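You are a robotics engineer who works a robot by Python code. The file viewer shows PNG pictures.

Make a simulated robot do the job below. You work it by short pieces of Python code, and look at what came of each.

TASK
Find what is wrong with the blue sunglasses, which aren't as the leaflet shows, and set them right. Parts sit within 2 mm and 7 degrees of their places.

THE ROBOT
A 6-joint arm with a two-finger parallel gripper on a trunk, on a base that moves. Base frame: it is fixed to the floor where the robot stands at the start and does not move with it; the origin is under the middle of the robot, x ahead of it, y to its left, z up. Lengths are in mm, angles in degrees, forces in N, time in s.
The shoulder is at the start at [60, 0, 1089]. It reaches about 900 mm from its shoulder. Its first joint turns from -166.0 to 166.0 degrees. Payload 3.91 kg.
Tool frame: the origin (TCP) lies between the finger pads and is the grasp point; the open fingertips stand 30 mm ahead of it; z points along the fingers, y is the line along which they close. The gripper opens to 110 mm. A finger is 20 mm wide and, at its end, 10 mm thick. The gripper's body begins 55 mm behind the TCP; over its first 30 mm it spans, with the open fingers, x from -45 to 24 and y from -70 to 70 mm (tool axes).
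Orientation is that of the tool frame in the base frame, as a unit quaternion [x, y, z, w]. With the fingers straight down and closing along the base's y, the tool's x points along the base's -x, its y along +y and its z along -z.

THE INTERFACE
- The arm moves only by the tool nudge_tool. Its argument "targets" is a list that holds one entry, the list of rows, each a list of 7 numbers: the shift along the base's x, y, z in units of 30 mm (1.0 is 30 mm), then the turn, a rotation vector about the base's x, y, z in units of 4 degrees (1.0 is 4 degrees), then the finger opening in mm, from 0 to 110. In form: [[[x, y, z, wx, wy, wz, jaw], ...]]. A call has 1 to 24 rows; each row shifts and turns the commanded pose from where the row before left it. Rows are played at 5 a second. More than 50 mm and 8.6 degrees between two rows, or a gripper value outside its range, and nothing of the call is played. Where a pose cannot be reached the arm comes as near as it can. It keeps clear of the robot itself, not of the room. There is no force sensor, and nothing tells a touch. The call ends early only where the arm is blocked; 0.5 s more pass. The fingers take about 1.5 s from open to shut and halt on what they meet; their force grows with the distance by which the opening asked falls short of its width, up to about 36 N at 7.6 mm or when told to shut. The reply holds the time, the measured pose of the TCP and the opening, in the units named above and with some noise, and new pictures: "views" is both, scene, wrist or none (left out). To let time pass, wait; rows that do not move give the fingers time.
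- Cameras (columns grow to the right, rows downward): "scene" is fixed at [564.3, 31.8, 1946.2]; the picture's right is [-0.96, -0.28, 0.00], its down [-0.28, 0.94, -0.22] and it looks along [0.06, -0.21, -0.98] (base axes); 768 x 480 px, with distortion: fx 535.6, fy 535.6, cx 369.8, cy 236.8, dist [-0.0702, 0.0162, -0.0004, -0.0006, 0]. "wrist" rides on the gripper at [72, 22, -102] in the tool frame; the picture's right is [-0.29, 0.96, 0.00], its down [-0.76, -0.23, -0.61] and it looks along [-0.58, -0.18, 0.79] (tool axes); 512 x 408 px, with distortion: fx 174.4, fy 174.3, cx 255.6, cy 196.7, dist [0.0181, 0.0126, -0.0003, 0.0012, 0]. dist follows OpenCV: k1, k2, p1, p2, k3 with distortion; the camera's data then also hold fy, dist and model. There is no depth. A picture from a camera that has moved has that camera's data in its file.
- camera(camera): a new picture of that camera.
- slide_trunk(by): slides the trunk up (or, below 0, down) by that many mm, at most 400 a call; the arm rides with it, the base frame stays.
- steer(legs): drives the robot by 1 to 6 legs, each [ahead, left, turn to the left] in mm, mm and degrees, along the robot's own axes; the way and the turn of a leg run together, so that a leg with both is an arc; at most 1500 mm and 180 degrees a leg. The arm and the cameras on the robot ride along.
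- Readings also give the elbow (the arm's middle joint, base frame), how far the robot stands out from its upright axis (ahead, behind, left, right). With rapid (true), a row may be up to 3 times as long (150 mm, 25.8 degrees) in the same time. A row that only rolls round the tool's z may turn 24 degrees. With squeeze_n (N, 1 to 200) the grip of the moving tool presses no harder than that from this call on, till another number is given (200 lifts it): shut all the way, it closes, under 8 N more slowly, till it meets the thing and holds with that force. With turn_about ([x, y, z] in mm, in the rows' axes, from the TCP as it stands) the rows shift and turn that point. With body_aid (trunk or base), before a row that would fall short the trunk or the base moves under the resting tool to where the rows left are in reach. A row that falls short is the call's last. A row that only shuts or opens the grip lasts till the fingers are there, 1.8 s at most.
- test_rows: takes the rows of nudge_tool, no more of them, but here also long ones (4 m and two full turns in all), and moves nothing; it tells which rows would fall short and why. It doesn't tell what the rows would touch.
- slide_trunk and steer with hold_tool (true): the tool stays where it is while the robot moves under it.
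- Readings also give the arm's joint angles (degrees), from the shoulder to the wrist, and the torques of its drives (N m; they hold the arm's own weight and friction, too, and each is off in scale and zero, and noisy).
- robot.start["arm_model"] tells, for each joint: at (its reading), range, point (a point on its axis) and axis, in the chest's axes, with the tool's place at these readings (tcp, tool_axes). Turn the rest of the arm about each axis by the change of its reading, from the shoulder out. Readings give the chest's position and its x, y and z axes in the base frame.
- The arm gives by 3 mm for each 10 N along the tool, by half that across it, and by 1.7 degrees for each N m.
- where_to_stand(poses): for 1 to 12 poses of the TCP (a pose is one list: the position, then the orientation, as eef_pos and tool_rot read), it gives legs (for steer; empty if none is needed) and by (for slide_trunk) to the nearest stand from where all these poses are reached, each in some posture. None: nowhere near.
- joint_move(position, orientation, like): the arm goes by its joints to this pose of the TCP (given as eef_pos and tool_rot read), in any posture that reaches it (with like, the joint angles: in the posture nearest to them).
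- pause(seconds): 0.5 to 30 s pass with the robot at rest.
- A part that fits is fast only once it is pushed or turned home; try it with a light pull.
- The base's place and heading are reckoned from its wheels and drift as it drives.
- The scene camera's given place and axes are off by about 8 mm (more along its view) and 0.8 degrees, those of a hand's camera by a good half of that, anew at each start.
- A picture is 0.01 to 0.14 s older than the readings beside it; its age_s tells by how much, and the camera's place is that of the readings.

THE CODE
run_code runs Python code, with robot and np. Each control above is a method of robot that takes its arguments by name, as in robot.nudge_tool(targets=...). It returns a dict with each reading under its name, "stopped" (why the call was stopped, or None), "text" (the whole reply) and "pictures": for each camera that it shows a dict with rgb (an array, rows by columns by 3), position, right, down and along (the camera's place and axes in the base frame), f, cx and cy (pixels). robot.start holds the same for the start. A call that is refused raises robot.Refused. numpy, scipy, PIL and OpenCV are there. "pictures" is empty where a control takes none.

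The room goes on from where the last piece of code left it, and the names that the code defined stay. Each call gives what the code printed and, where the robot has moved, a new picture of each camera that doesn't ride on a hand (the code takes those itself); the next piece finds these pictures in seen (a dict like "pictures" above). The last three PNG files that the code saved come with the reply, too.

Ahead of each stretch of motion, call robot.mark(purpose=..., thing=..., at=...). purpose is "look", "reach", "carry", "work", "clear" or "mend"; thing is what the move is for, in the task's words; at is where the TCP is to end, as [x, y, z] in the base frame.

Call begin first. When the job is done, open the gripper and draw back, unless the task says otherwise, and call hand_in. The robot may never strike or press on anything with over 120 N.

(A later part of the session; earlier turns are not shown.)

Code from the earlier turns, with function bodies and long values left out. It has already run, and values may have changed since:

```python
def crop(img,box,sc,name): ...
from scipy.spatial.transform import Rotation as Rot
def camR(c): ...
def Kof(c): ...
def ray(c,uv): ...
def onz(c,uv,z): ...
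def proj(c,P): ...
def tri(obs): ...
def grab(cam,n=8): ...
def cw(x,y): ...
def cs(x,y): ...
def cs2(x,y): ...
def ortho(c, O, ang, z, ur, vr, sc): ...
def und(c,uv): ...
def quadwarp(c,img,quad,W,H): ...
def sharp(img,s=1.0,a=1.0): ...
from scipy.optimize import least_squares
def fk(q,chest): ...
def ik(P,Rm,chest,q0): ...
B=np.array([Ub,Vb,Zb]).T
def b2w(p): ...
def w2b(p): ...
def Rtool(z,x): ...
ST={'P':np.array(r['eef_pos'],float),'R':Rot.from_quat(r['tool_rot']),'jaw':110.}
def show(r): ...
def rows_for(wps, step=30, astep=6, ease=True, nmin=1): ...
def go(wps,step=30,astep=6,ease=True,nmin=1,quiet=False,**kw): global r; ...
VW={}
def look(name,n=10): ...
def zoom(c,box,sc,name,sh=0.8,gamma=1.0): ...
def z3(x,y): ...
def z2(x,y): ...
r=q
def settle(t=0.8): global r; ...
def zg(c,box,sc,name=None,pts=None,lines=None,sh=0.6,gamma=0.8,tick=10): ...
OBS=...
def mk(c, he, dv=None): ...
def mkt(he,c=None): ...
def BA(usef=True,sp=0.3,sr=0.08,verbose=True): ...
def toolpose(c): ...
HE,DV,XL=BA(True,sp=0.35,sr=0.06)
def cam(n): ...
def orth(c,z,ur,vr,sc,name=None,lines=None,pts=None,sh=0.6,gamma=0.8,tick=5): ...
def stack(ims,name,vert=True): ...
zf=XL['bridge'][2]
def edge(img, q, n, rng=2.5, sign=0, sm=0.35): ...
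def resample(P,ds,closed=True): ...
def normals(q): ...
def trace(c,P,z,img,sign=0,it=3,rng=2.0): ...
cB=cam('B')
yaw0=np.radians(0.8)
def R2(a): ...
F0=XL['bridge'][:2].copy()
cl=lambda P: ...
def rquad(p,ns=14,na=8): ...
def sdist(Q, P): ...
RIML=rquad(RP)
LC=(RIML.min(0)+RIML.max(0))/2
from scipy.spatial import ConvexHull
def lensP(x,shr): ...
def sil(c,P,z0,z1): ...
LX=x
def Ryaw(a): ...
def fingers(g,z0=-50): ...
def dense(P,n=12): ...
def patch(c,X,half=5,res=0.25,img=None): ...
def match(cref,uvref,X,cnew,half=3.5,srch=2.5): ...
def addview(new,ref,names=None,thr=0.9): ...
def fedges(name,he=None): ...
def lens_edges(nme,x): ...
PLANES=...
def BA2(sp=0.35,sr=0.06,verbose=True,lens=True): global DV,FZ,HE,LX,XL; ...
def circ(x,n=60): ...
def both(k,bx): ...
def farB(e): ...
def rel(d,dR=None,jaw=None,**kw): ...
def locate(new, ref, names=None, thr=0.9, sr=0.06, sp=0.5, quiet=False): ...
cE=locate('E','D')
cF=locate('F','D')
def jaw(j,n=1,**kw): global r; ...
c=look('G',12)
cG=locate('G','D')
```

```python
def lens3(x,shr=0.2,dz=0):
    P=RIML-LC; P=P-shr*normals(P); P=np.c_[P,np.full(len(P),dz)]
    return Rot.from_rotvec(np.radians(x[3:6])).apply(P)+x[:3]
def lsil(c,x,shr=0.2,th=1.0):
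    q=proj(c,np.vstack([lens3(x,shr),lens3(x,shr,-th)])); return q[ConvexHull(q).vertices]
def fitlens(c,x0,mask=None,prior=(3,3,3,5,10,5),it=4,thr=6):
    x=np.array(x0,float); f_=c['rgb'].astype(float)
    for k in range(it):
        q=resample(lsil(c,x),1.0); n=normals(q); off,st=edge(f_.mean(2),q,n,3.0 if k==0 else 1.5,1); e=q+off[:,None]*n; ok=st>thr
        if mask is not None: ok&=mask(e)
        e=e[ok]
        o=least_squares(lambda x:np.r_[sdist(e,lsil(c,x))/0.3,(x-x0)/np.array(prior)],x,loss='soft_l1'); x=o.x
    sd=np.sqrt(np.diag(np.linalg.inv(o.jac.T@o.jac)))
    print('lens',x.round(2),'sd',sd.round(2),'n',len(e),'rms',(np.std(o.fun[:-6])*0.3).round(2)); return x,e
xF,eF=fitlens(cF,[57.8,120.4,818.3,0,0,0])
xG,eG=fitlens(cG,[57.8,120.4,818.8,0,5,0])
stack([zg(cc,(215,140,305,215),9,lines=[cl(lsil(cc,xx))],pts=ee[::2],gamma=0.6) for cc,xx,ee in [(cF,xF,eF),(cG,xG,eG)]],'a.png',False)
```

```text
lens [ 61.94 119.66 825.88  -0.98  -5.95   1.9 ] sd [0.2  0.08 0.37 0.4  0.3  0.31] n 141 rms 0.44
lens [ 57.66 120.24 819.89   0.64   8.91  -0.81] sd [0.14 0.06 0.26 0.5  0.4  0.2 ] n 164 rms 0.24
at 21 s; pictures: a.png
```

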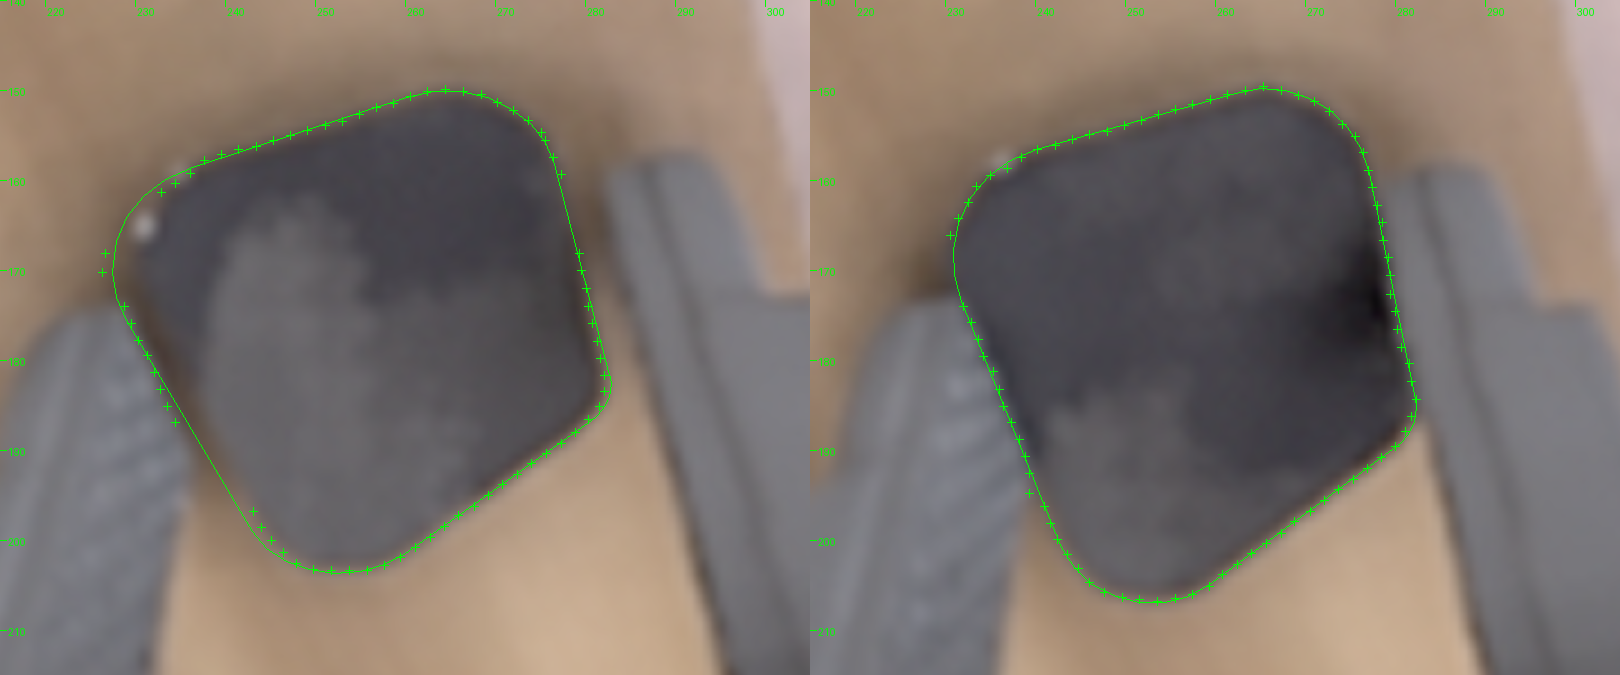

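```python
def totool(c,x):
    Rl=Rot.from_rotvec(np.radians(x[3:6])).as_matrix(); return c['TR'].T@(x[:3]-c['TP']), c['TR'].T@Rl
def fromtool(c,h):
    return np.r_[c['TP']+c['TR']@h[0],np.degrees(Rot.from_matrix(c['TR']@h[1]).as_rotvec())]
hG=totool(cG,xG); print(hG[0])
robot.mark(purpose='carry',thing='the loose lens',at=b2w((46,1,866)).tolist())
rel((0,0,14),step=5,quiet=True)
settle(0.5)
c=look('H',12); cH=locate('H','D')
x0=fromtool(cH,hG); print(x0.round(2))
xH,eH=fitlens(cH,x0); hH=totool(cH,xH); print(hH[0])
zg(cH,(190,130,330,240),9,'a.png',lines=[cl(lsil(cH,xH))],gamma=0.7)
```

```text
[-2.21193172  0.20081339 26.40815344]
t 22.2 bench [ 59.2 120.1 860.4] x [ 0.998 -0.067 -0.005] z [-0.005 -0.001 -1.   ] grip 39.3 stopped None
  q [33.8, 60.0, 0.0, 68.4, 0.4, 51.7, -87.6] tau [-0.17, -16.08, 0.02, -3.81, -0.03, 0.13, 0.02] chest [246.1, -1.0, 1089.2]
  err [0.6  1.77 1.24] [-0.08  0.31 -0.15]
H n 13 rms 0.1 dv [-0.02  0.58 -0.31  0.03  0.   -0.04] TP [ 59.8  119.96 859.36] cmd [ 58.55 118.38 859.16] x [ 0.9977 -0.0682 -0.0053] z [-0.0054 -0.0009 -1.    ]
[ 57.44 119.88 832.96   0.62   8.9   -0.76]
lens [ 57.38 119.88 832.95   0.7    8.32  -0.51] sd [0.14 0.06 0.26 0.48 0.39 0.19] n 167 rms 0.2
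[-2.26614798  0.2077335  26.41651483]
at 22 s; pictures: scene, a.png
```

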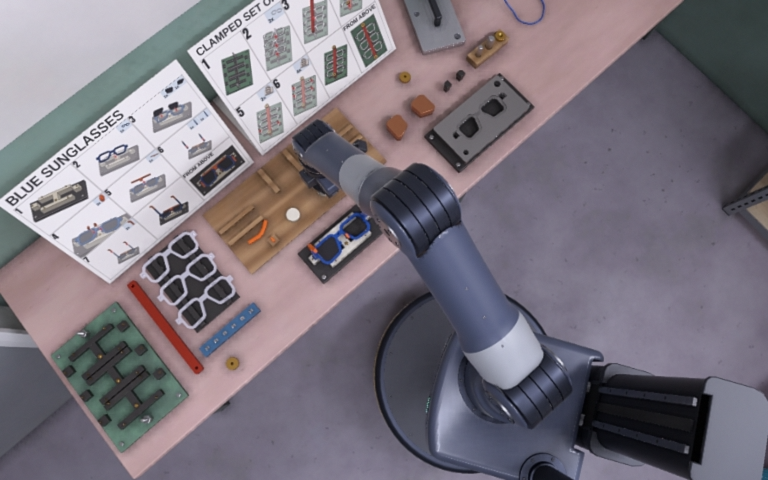

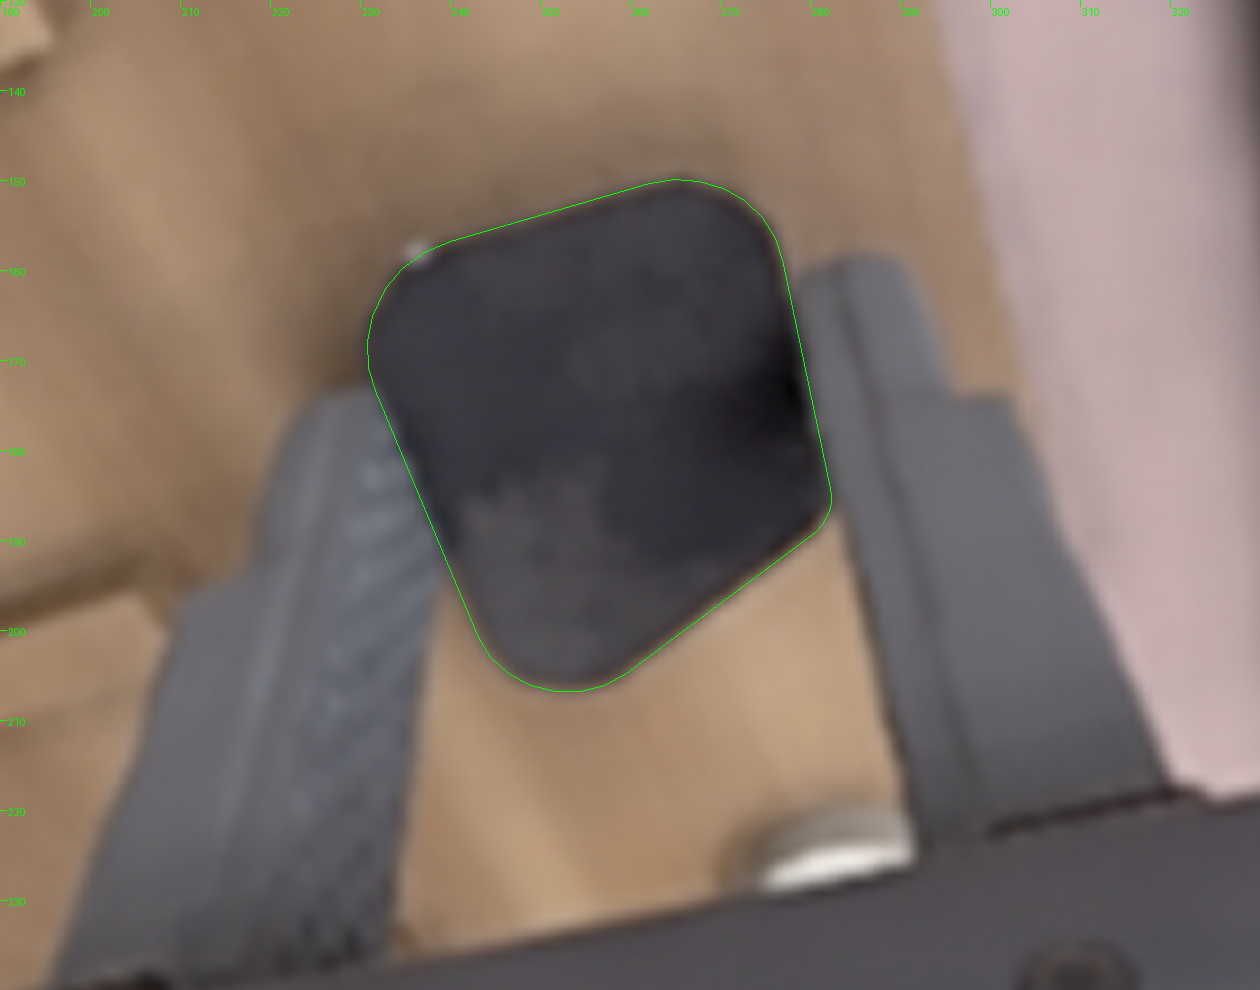

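```python
def reproj(P,z0,cold,cnew,z1): return onz(cnew,proj(cold,np.c_[P,np.full(len(P),z0)]),z1)[:,:2]
zf_old=zf; zf=XL['bridge'][2]; cBn=cam('B')
RIMW=reproj(RIML@R2(yaw0).T+F0,zf_old,cB,cBn,zf)
o=least_squares(lambda x:sdist((RIMW-x[:2])@R2(np.radians(x[2])),RIML-LC)-x[3],[44,2,0.8,0]); RC=o.x; print('rim centre/yaw/grow',RC.round(2),np.std(o.fun))
Xp,e=tri([(cBn,z3(251,424)),(cam('A'),np.array([223.5,173.3]))]); print('pin top',Xp.round(1),e)
Xs,e=tri([(cBn,z3(338,385)),(cam('C'),z3(1515,345)),(cam('A'),np.array([225.2,168]))]); print('temple top',Xs.round(1),e)
hL=(0.5*(hG[0]+hH[0]),hH[1])
Rw=Rot.from_rotvec(np.radians([0,-2,0])).as_matrix()@Rot.from_rotvec(np.radians([0,0,-3.9+(RC[2]+0.6)])).as_matrix()@np.diag([1,-1,-1.])
Pt=np.r_[RC[:2],zf+12.5]-Rw@hL[0]; print(Pt)
offs=cH['TP']-w2b(ST['P']); print(offs)
RT1=B@Rw
go([(np.array([54,108,884])-offs,None,None),(np.array([Pt[0],80,892])-offs,RT1,None),(np.array([Pt[0],18,890])-offs,RT1,None),(np.array([Pt[0],Pt[1],882])-offs,RT1,None),(Pt-offs,RT1,None)],step=14,quiet=True)
settle(0.6)
c=look('I',12); cI=cam('I'); print(cI['TP'])
rimline=lambda c,z=None:cl(proj(c,np.c_[RIMW,np.full(len(RIMW),zf if z is None else z)]))
zg(cI,(170,90,340,250),9,'a.png',lines=[rimline(cI),cl(lsil(cI,fromtool(cI,hL)))],pts=proj(cI,list(XL.values())))
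zoom(c,(0,0,512,300),3,'c.png')
```

```text
rim centre/yaw/grow [44.88  1.83  0.74  0.14] 0.01777550008200166
pin top [ 75.9   8.8 940.5] [array([ 0.2, -1.5]), array([-0.1,  0.5])]
temple top [ 78.   10.1 920.7] [array([3.2, 1.6]), array([ 3.1, -0.1]), array([-0.5, -0.3])]
[ 46.20061897   1.93592646 874.36471972]
[1.25008126 1.57626666 0.20188581]
t 25.8 bench [ 44.9   2.2 874.8] x [ 0.998 -0.042  0.039] z [ 0.039 -0.004 -0.999] grip 39.3 stopped None
  q [31.2, 46.4, 0.0, 95.2, -3.4, 38.7, -83.5] tau [-0.42, -13.22, -0.24, -2.71, -0.09, 0.14, -0.02] chest [245.9, -0.7, 1089.2]
  err [-0.06  1.81  0.64] [-0.24 -0.24  0.13]
[ 45.84969971   1.997186   874.358072  ]
at 26 s; pictures: scene, a.png, c.png
```

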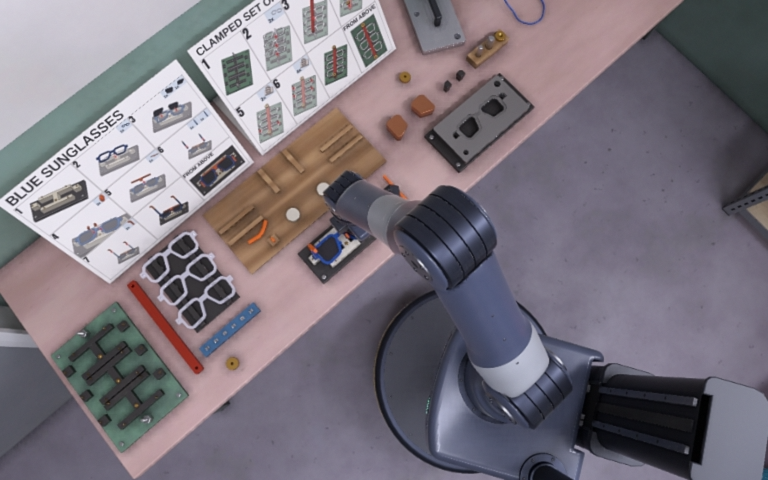

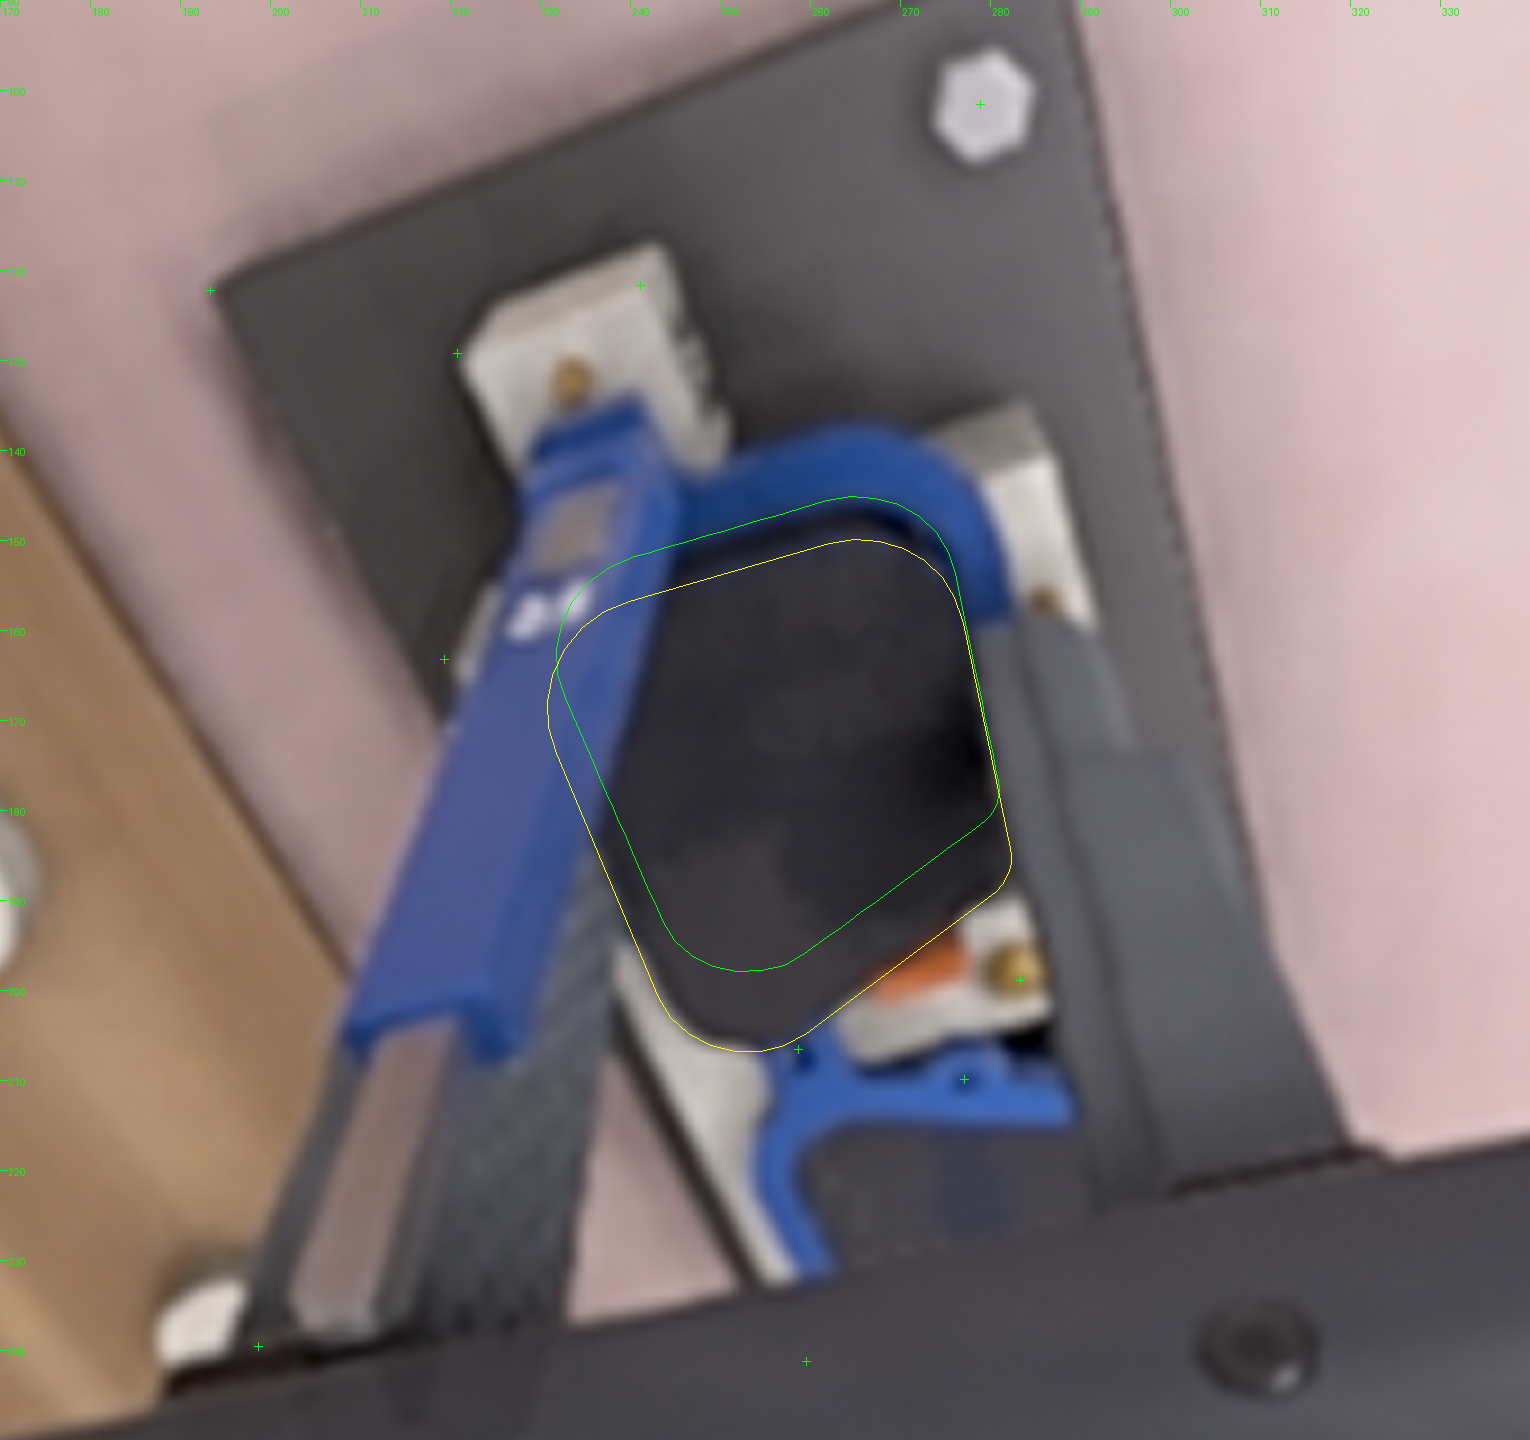

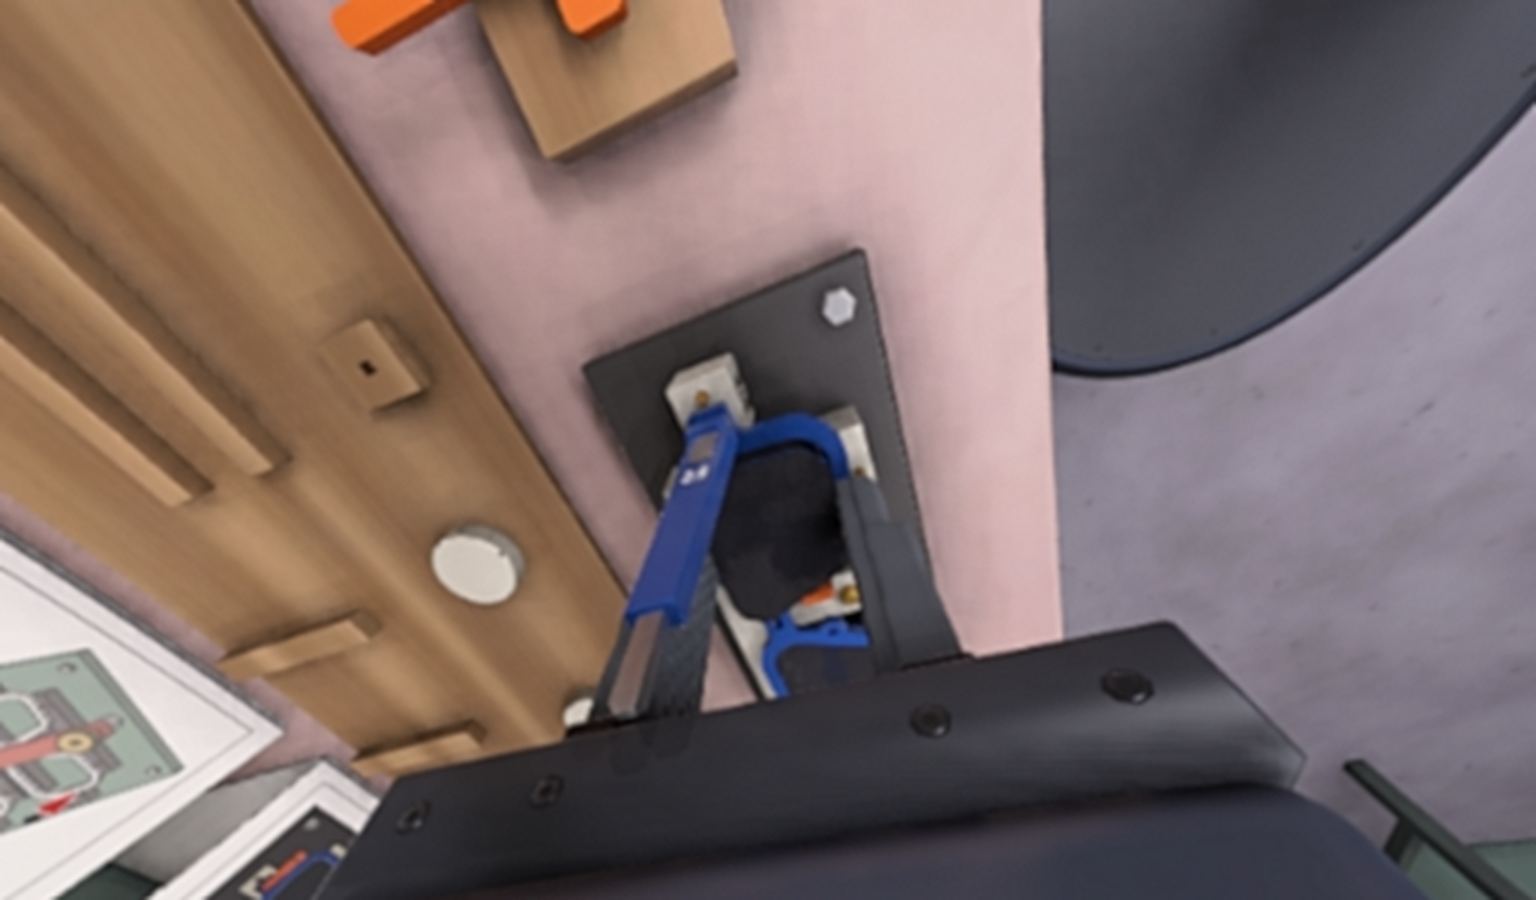

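```python
for n,P in {'lcorner':(-6.5,18,zf),'lnose':(-10,-3,zf)}.items():
    XL[n]=np.array(P,float); OBS['B'][n]=tuple(proj(cBn,P)[0])
    for v in 'CD':
        uv,sc=match(cBn,OBS['B'][n],XL[n],cam(v),half=5); print(n,v,sc, None if uv is None else uv-proj(cam(v),P)[0])
XL.pop('lnose'); OBS['B'].pop('lnose')
OBS['I']={}
for n,ref,half in [('screwR','B',5),('padhole','B',3),('lcorner','B',5),('hhole','C',3.5),('plFR','B',3),('plBR','B',3),('blkBR','C',2.5),('r1b','C',3),('r2b','C',3)]:
    uv,sc=match(cam(ref),OBS[ref][n],XL[n],cI,half=half); print(n,round(float(sc),3),None if uv is None else (uv.round(1),(uv-proj(cI,XL[n])[0]).round(2)))
    if sc>0.85: OBS['I'][n]=tuple(uv)
stack([zg(cI,(190,190,240,245),14),zg(cBn,(72,112,130,150),14)],'a.png',False)
zg(cI,(40,60,300,230),6,'b.png',pts=list(OBS['I'].values()))
```

```text
lcorner C 0.9099993 [-0.16769606  0.63617988]
lcorner D 0 None
lnose C 0.9753041 [1.19091316 0.11630732]
lnose D 0.99034363 [0.5833055  0.08717083]
screwR 0.973 (array([279.1, 102.1]), array([0.13, 0.46]))
padhole 0.862 (array([277.3, 210.2]), array([0.08, 0.2 ]))
lcorner 0.984 (array([259.4, 217.7]), array([-0.08,  0.62]))
hhole 0.993 (array([122. , 122.2]), array([-0.2 ,  0.53]))
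plFR 0.978 (array([286.6,  82.7]), array([-0.31, -1.13]))
plBR 0.982 (array([193. , 122.6]), array([-0.33,  0.29]))
blkBR 0.88 (array([221.3, 130.9]), array([0.43, 1.62]))
r1b 0.711 (array([ 80.9, 157.7]), array([-1.52, -0.82]))
r2b 0.869 (array([ 56.8, 169.1]), array([0.85, 0.69]))
at 26 s; pictures: a.png, b.png
```

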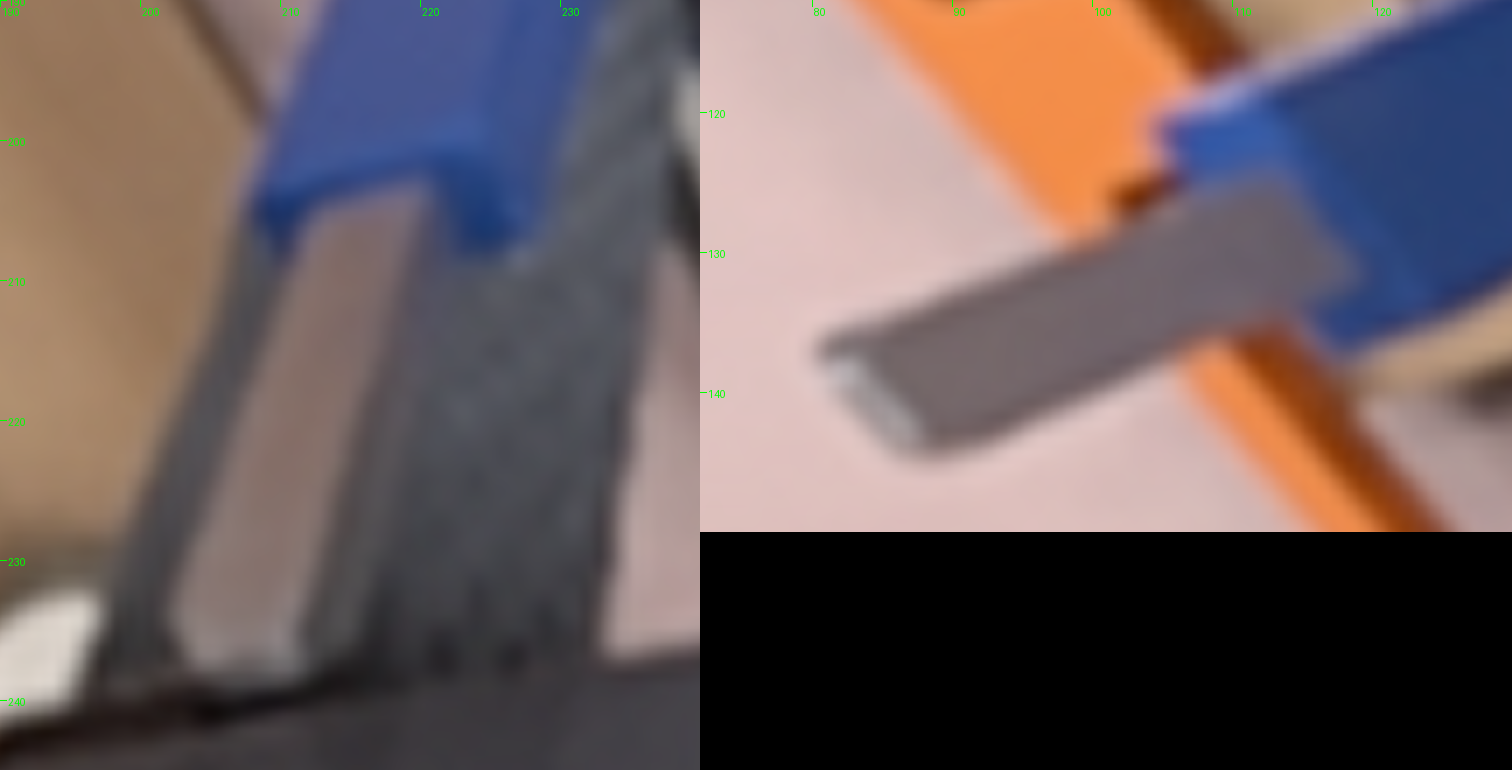

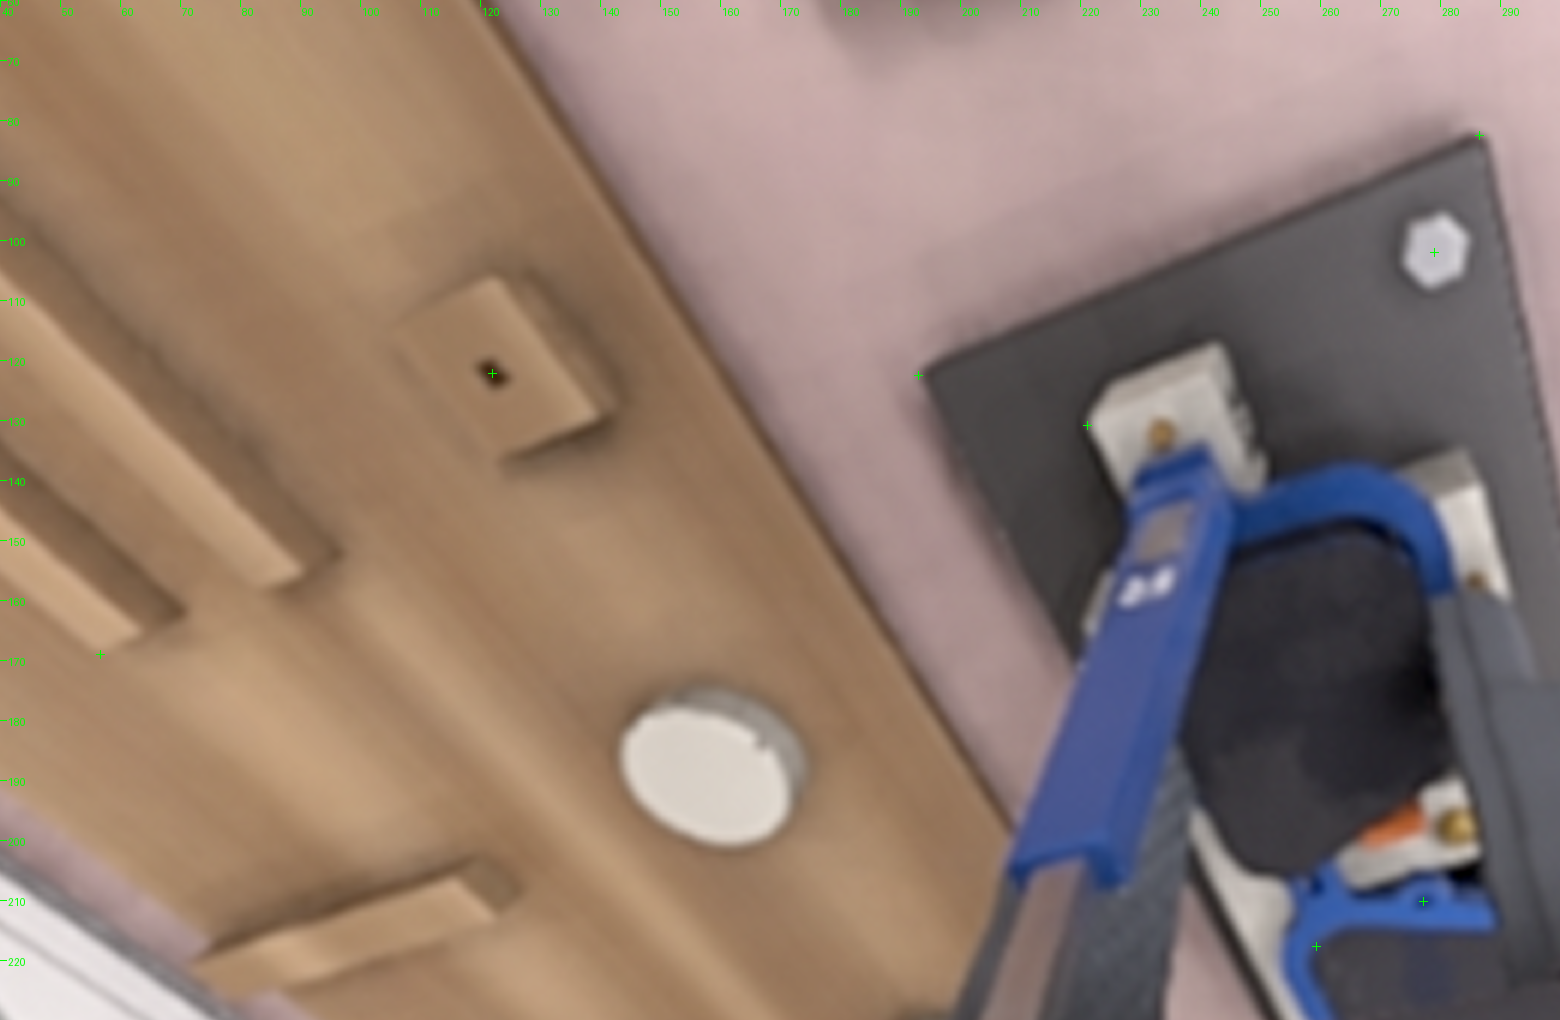

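```python
for n in ['plFR','blkBR','r2b']: OBS['I'].pop(n,None)
OBS['I']['pin']=(207.6,237.3); OBS['B']['pin']=(84.6,140.6)
OBS['C']['lcorner']=tuple(match(cBn,OBS['B']['lcorner'],XL['lcorner'],cam('C'),half=5)[0])
PLANES[4]=['bridge','padhole','lcorner']
for v in 'EFGH': OBS.pop(v,None)
LE={}   # the lens has been moved
RIMPX=proj(cBn,np.c_[RIMW,np.full(len(RIMW),zf)])
BA2()
def upd():
    global zf,RIMW,RC
    zf=XL['bridge'][2]; RIMW=onz(cam('B'),RIMPX,zf)[:,:2]
    RC=least_squares(lambda x:sdist((RIMW-x[:2])@R2(np.radians(x[2])),RIML-LC)-x[3],[44,2,0.8,0]).x; print('rim',RC.round(2),zf)
upd()
cI=cam('I'); print('pin in tool',cI['TR'].T@(XL['pin']-cI['TP']))
cH=locate('H','D'); xH,eH=fitlens(cH,xH); hL=totool(cH,xH); print(hL[0])
xI=fromtool(cI,hL); print('lens now',xI.round(2))
zg(cI,(215,135,305,225),12,'a.png',lines=[rimline(cI),cl(lsil(cI,xI))],gamma=0.55)
```

```text
cost 46.9 he [4.45 1.24 0.56 0.15 0.44 0.  ] sd [0.27 0.28 0.45 0.07 0.09 0.1 ] fz [ 0.   -0.41  0.86] [0.3  0.14 0.11] lens [ 57.65 120.31  -0.26 818.44   2.99   0.32] [10. 10. 10. 10.  1. 10.]
B [-0.03  0.09  0.28 -0.   -0.01 -0.03] [ 25.95  80.28 905.63] None
C [-0.33 -0.22  0.36  0.01  0.01 -0.  ] [ 49.33 119.61 895.35] None
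A [ 0.5  -0.11 -0.28 -0.01 -0.04  0.  ] [  25.62   -8.82 1030.29] None
D [ 0.05  0.2  -0.44 -0.03 -0.01  0.03] [ 59.01 119.75 854.9 ] None
I [ 0.13 -0.05 -0.14 -0.    0.   -0.01] [ 45.98   1.95 874.22] None
blkBR [ 91.2  18.9 830.7] [[-0.4, 0.2], [0.2, -0.1], None, [-0.0, 0.6], None]
blkFR [ 91.1   0.8 830.8] [[0.1, 0.1], [0.0, -0.1], None, [0.1, 0.0], None]
brass [  7.9 -12.9 833.9] [[0.1, 0.1], [0.2, -0.3], [0.3, 0.0], None, None]
bridge [  7.7  14.2 835.6] [[0.0, -0.1], [-0.0, 0.1], [-0.3, 0.1], [-0.0, 0.0], None]
hFL [112.2  93.8 814.1] [[-0.3, 0.2], [0.0, 0.1], None, [0.0, 0.0], None]
hFR [132.4  94.4 814.2] [[0.1, -0.8], [0.1, 0.0], None, [-0.2, -0.0], None]
hhole [122.4 104.3 814.1] [None, [-0.0, 0.0], [0.1, 0.2], [0.0, -0.0], [0.0, -0.1]]
lcorner [ -6.7  18.2 835.6] [[0.3, 0.1], [0.1, -0.4], None, None, [0.0, -0.1]]
padhole [ -3.   -3.2 835.6] [[0.1, -0.0], [0.1, 0.0], [-0.2, 0.1], [-0.0, -0.1], [-0.1, 0.1]]
ped [-38.3 120.1 812.8] [None, [-0.0, 0.0], [-0.0, -0.0], None, None]
pin [ 77.8   9.4 938.8] [[-0.0, 0.0], None, None, None, [0.0, -0.0]]
plBR [101.7  45.9 810.2] [[-0.5, -0.1], [-0.3, 0.1], None, None, [0.1, 0.0]]
plFR [102.  -42.1 810.1] [[-0.1, 0.0], [-0.0, 0.1], None, None, None]
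r1b [106.8 167.3 814.4] [[0.5, 0.1], [-0.0, -0.2], None, [0.1, 0.0], None]
r1f [107.1 157.2 814.4] [[-0.1, 0.2], [0.1, 0.0], None, [0.0, 0.0], None]
r2b [106.6 201.1 814.5] [[0.5, -0.2], [-0.3, -0.0], None, [0.1, -0.1], None]
r2f [106.9 191.3 814.4] [[-0.3, 0.1], [0.0, 0.1], None, [0.0, -0.0], None]
railLB [-49.3  32.3 830.8] [None, [-0.1, -0.0], [-0.0, -0.1], None, None]
railRB [ 64.3  33.4 830.8] [[-0.4, -0.4], [-0.0, 0.2], [-0.2, -0.3], [-0.4, 0.0], None]
restL [ 36.6 183.6 814.6] [[0.1, 0.0], [-0.0, -0.1], None, None, None]
restR [ 48.3 183.9 814.6] [[-0.3, -0.1], [-0.1, 0.3], None, None, None]
screwR [ 92.4 -32.6 813.9] [[0.3, 0.0], [0.0, 0.2], [0.2, -0.0], [0.0, -0.2], [-0.1, -0.1]]
fing [np.float64(-0.03), np.float64(-0.02), np.float64(-0.09), np.float64(-0.07), np.float64(0.06), np.float64(0.07), np.float64(0.02), np.float64(0.06), np.float64(-0.09), np.float64(-0.0), np.float64(0.01), np.float64(0.01)]
rim [44.83  1.85  0.69  0.13] 835.5971630382163
pin in tool [ 33.89217267  -8.64462638 -63.3422675 ]
H n 13 rms 0.1 dv [-0.15  0.62 -0.12  0.03 -0.   -0.02] TP [ 59.67 120.   859.55] cmd [ 58.55 118.38 859.16] x [ 0.9977 -0.0679 -0.0053] z [-0.0053 -0.001  -1.    ]
lens [ 57.23 119.92 833.1    0.69   8.3   -0.51] sd [0.14 0.06 0.26 0.48 0.39 0.19] n 167 rms 0.2
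[-2.29550407  0.2050713  26.45550806]
lens now [ 44.68   1.72 847.7    0.38   5.83   0.93]
at 26 s; pictures: a.png
```

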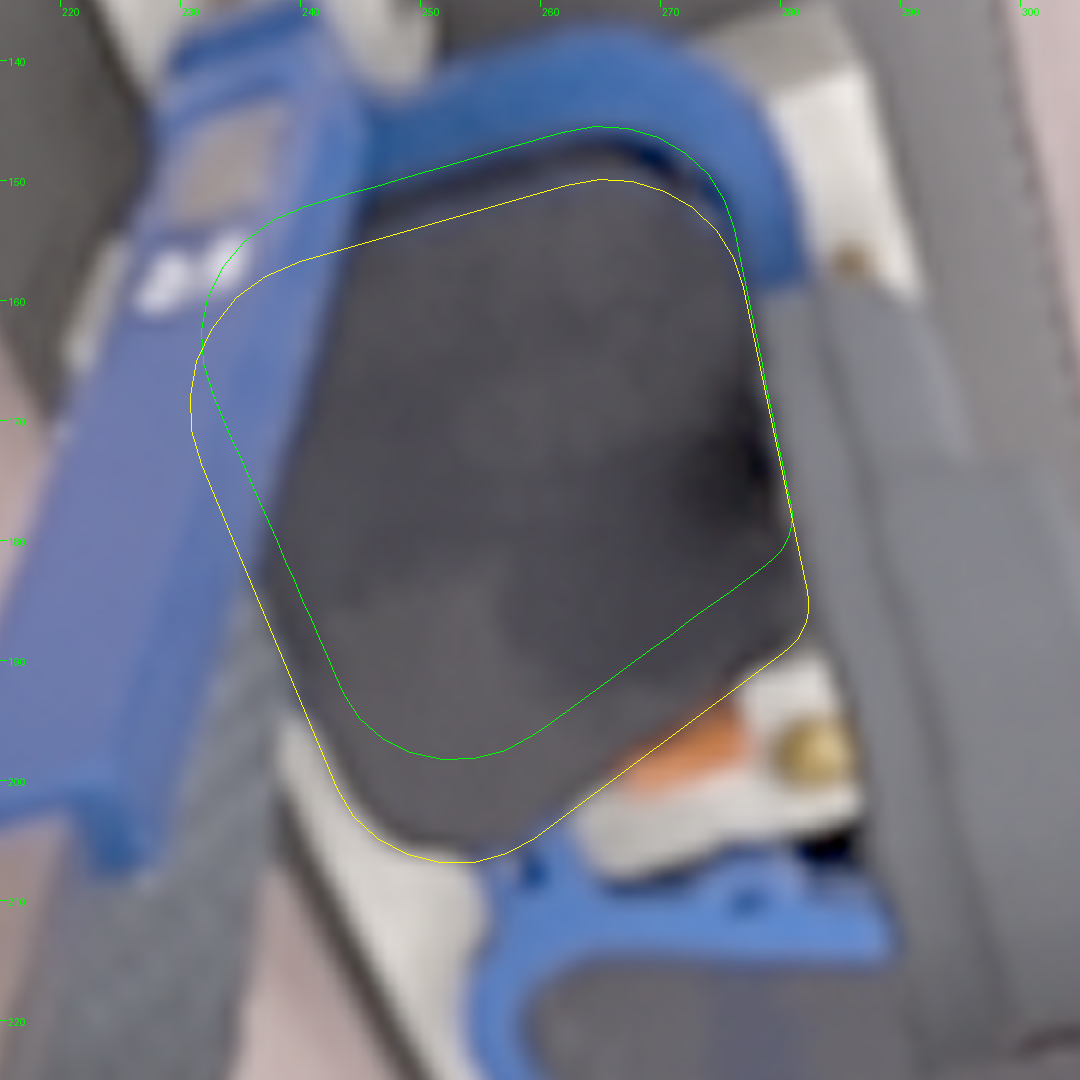

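```python
rel((0.1,0.1,-5.3),step=2,quiet=True)
settle(0.5)
c=look('J',12); cJ=locate('J','I')
msk=lambda e:(e[:,1]>190)&(e[:,0]>239)
def fitlens2(c,h,img=None):
    # only the tilt about the fingers' contact line is free
    piv=np.array([8,0,28.]); 
    def pose(t):
        Rr=Rot.from_rotvec([0,np.radians(t),0]).as_matrix(); return (piv+Rr@(h[0]-piv),Rr@h[1])
    t=0
    for k in range(3):
        q=resample(lsil(c,fromtool(c,pose(t))),1.0); n=normals(q); off,st=edge(c['rgb'].astype(float),q,n,2.0); e=(q+off[:,None]*n); e=e[(st>15)&(e[:,1]>187)&(e[:,0]>243)&(e[:,0]<279)]
        o=least_squares(lambda t:sdist(e,lsil(c,fromtool(c,pose(t[0])))),[t],loss='soft_l1',f_scale=0.2); t=o.x[0]
    print('tilt change',round(t,2),np.std(o.fun).round(2)); return pose(t)
hI=fitlens2(cI,hL); hJ=fitlens2(cJ,hL); xJ=fromtool(cJ,hJ); print(xJ.round(2))
zg(cJ,(215,135,305,225),12,'a.png',lines=[rimline(cJ),cl(lsil(cJ,xJ))],gamma=0.55)
```

```text
t 27.5 bench [ 45.5   0.5 868.6] x [ 0.998 -0.042  0.039] z [ 0.039 -0.004 -0.999] grip 39.3 stopped None
  q [31.2, 47.1, 0.0, 95.2, -3.5, 38.0, -83.4] tau [-0.25, -13.1, -0.27, -2.5, -0.07, 0.15, -0.02] chest [245.9, -0.7, 1089.2]
  err [ 0.41  0.06 -0.26] [-0.24 -0.24  0.13]
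J n 5 rms 0.1 dv [-0.    0.65 -0.14 -0.01  0.01  0.02] TP [ 46.37   1.63 869.23] cmd [ 45.05   0.46 868.86] x [ 0.9984 -0.0426  0.0378] z [ 0.0376 -0.0045 -0.9993]
tilt change -0.15 0.46
tilt change 0.0 0.3
[ 45.06   1.41 842.71   0.37   5.85   0.94]
at 27 s; pictures: scene, a.png
```

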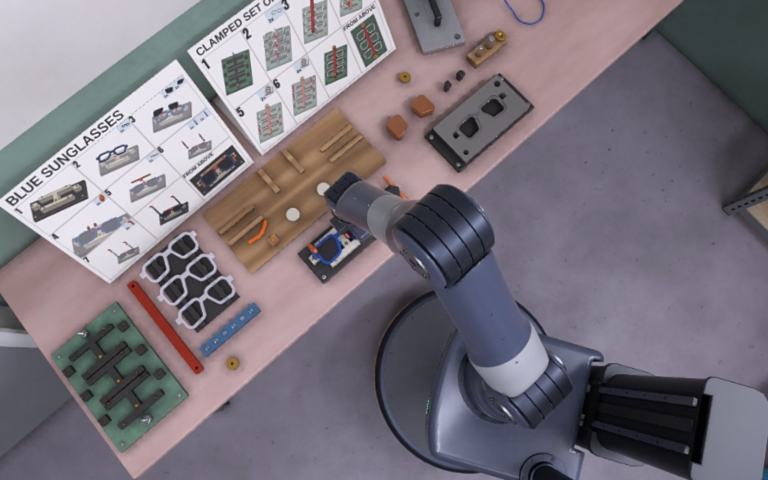

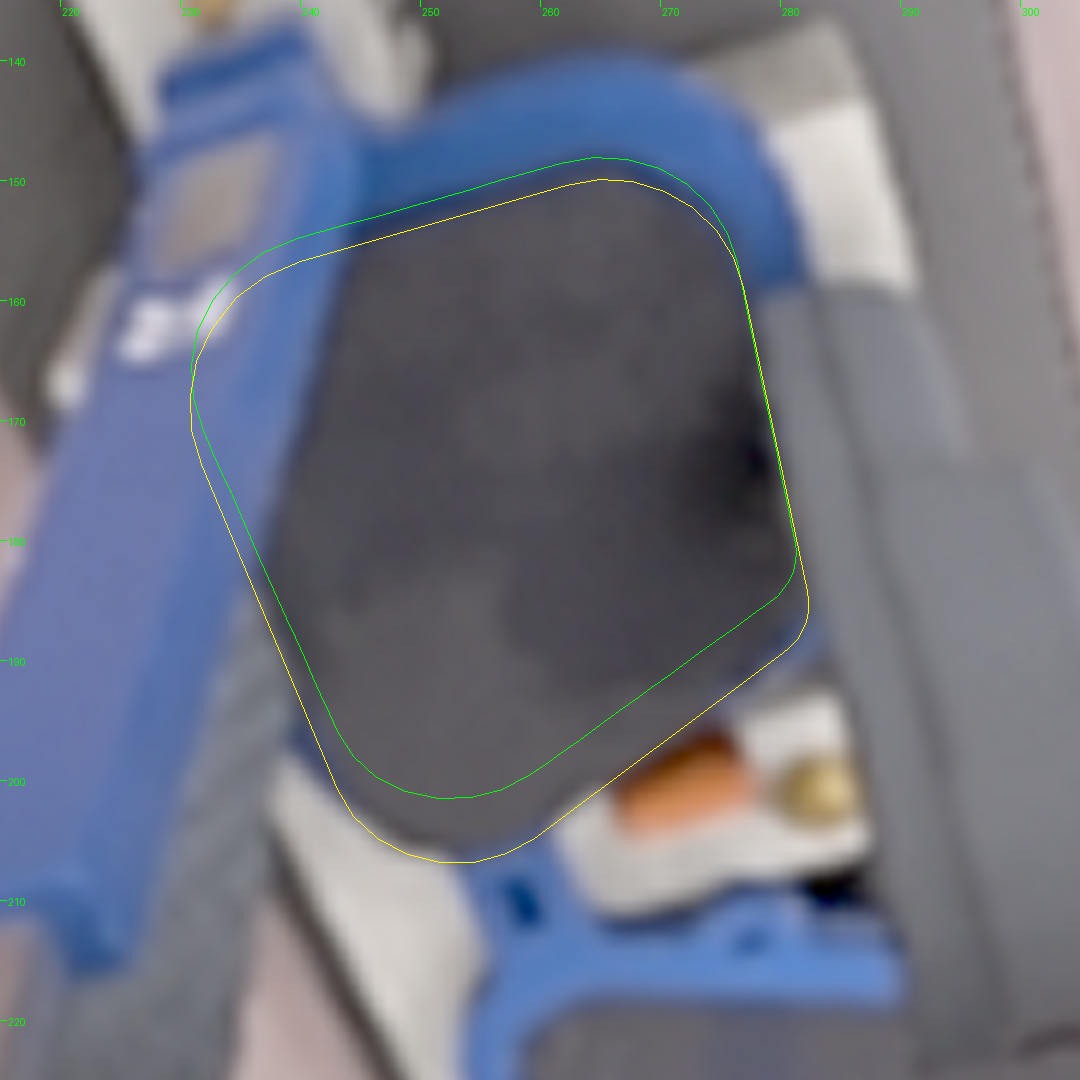

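```python
def fitlens2(c,h,t=-1.0):
    piv=np.array([8,0,28.]); 
    def pose(t):
        Rr=Rot.from_rotvec([0,np.radians(t),0]).as_matrix(); return (piv+Rr@(h[0]-piv),Rr@h[1])
    for k in range(3):
        q=resample(lsil(c,fromtool(c,pose(t))),1.0); n=normals(q); off,st=edge(c['rgb'].astype(float),q,n,2.0); e=(q+off[:,None]*n); e=e[(st>15)&(e[:,1]>187)&(e[:,0]>243)&(e[:,0]<279)]
        ts=np.arange(-4,10,0.1); cost=[np.minimum(np.abs(sdist(e,lsil(c,fromtool(c,pose(t_))))),0.6).mean() for t_ in ts]; t=ts[np.argmin(cost)]
    print('tilt change',round(t,2),round(min(cost),2),len(e)); return pose(t)
hI=fitlens2(cI,hL); hJ=fitlens2(cJ,hL); print(fromtool(cJ,hJ).round(2))
rel((-0.2,0.45,-3.3),step=1.2,quiet=True)
settle(0.5)
c=look('K',12); cK=locate('K','I')
hK=fitlens2(cK,hL); xK=fromtool(cK,hK); print(xK.round(2))
stack([zg(cK,(215,135,305,225),9,lines=[rimline(cK),cl(lsil(cK,xK))],gamma=0.55),zg(cK,(215,135,305,225),9,gamma=0.55)],'a.png',False)
```

```text
tilt change -0.1 0.23 42
tilt change 0.2 0.22 31
[ 45.06   1.41 842.67   0.36   5.65   0.94]
t 28.9 bench [ 45.7   2.8 867.4] x [ 0.998 -0.044  0.036] z [ 0.036  0.002 -0.999] grip 39.3 stopped None
  q [31.2, 47.3, 0.0, 95.1, -3.4, 37.6, -83.5] tau [0.36, -11.24, -0.14, -2.0, -0.19, -0.07, 0.02] chest [245.6, -0.4, 1089.2]
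  err [0.83 1.88 1.84] [ 0.13 -0.06  0.04]
K n 5 rms 0.12 dv [ 0.06 -0.66  0.17 -0.01  0.    0.02] TP [ 46.3    2.12 867.73] cmd [ 44.85   0.91 865.56] x [ 0.9984 -0.0428  0.0357] z [ 0.0358  0.0012 -0.9994]
tilt change 0.0 0.35 35
[ 44.94   2.05 841.21   0.7    5.95   0.96]
at 29 s; pictures: scene, a.png
```

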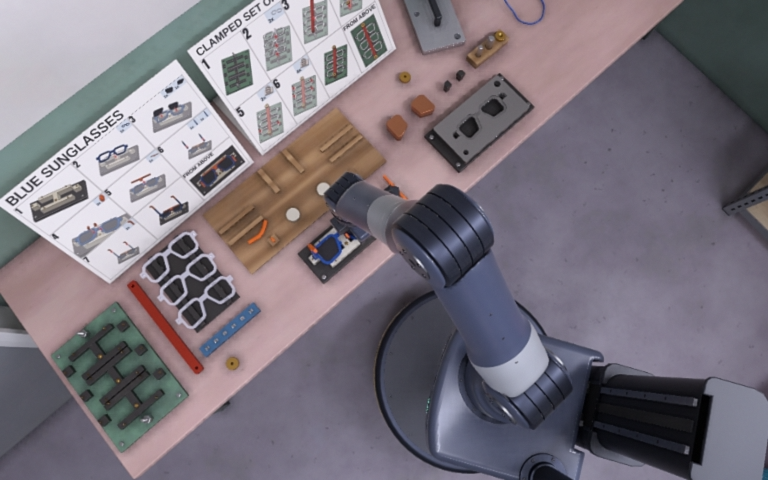

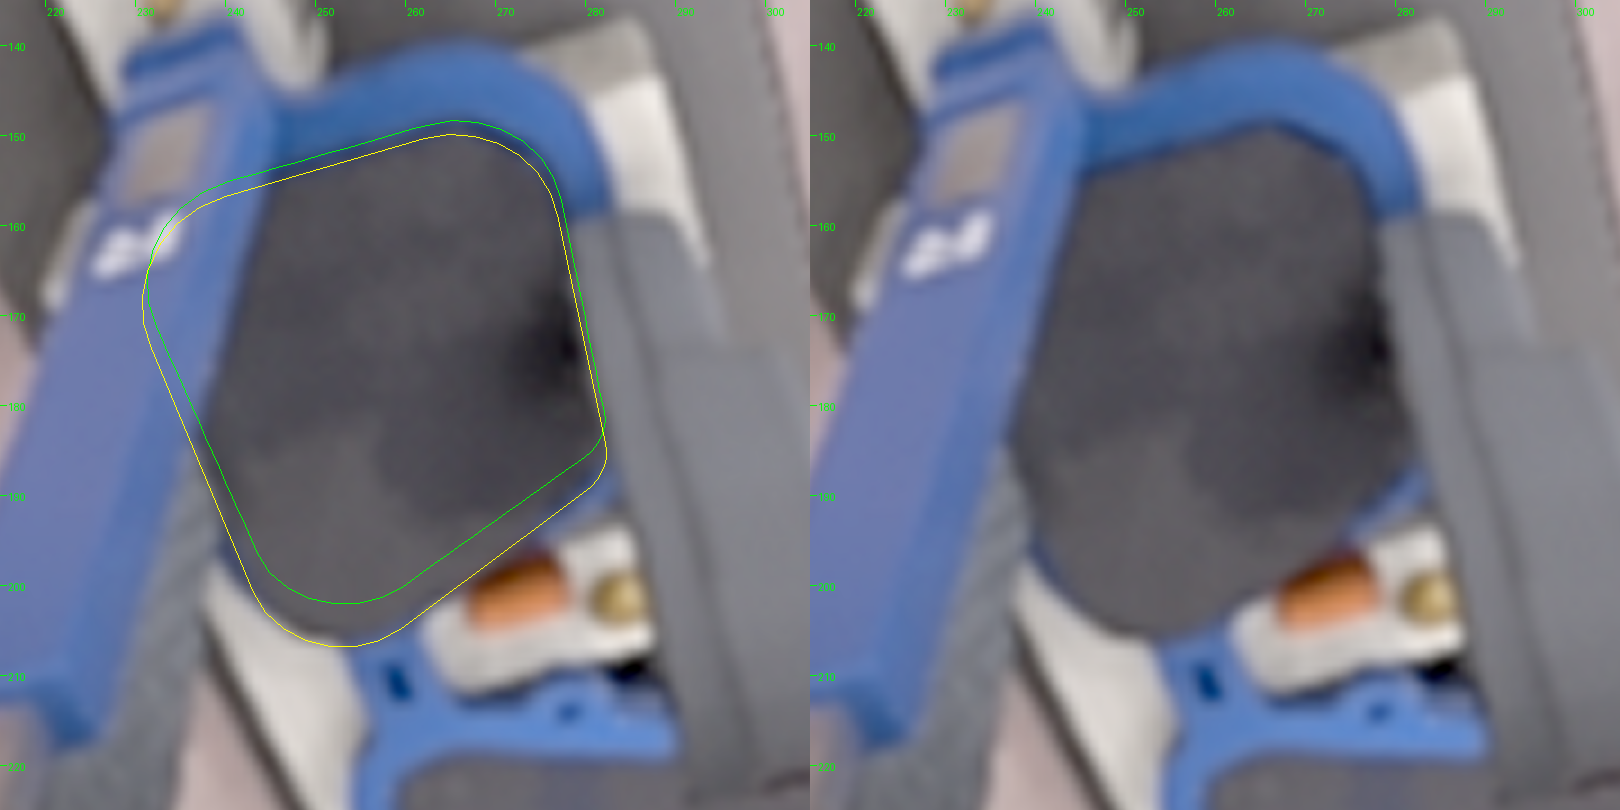

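```python
r=robot.nudge_tool(targets=[[[0,0,1.0/30,0,0,0,0.],[0,0,0,0,0,0,46.],[0,0,0,0,0,0,46.]]]); ST['P']=ST['P']+[0,0,1.0]; ST['jaw']=46.; show(r)
c=look('L',12); cL=locate('L','I')
stack([zg(cL,(215,135,305,225),9,lines=[rimline(cL)],gamma=0.55),zg(cL,(215,135,305,225),9,gamma=0.55)],'a.png',False)
```

```text
t 29.8 bench [ 45.8   3.9 868.9] x [ 0.998 -0.042  0.038] z [ 0.038  0.001 -0.999] grip 46.1 stopped None
  q [31.2, 47.3, 0.0, 95.2, -3.5, 37.5, -83.4] tau [-0.64, -11.38, -0.1, -0.86, 0.0, 0.83, 0.03] chest [245.9, -0.9, 1089.2]
L n 5 rms 0.1 dv [-0.06 -0.55 -0.23  0.   -0.01  0.03] TP [ 46.34   2.93 867.87] cmd [ 44.85   0.91 866.56] x [ 0.9984 -0.0419  0.0371] z [ 0.0372  0.0018 -0.9993]
at 30 s; pictures: scene, a.png
```

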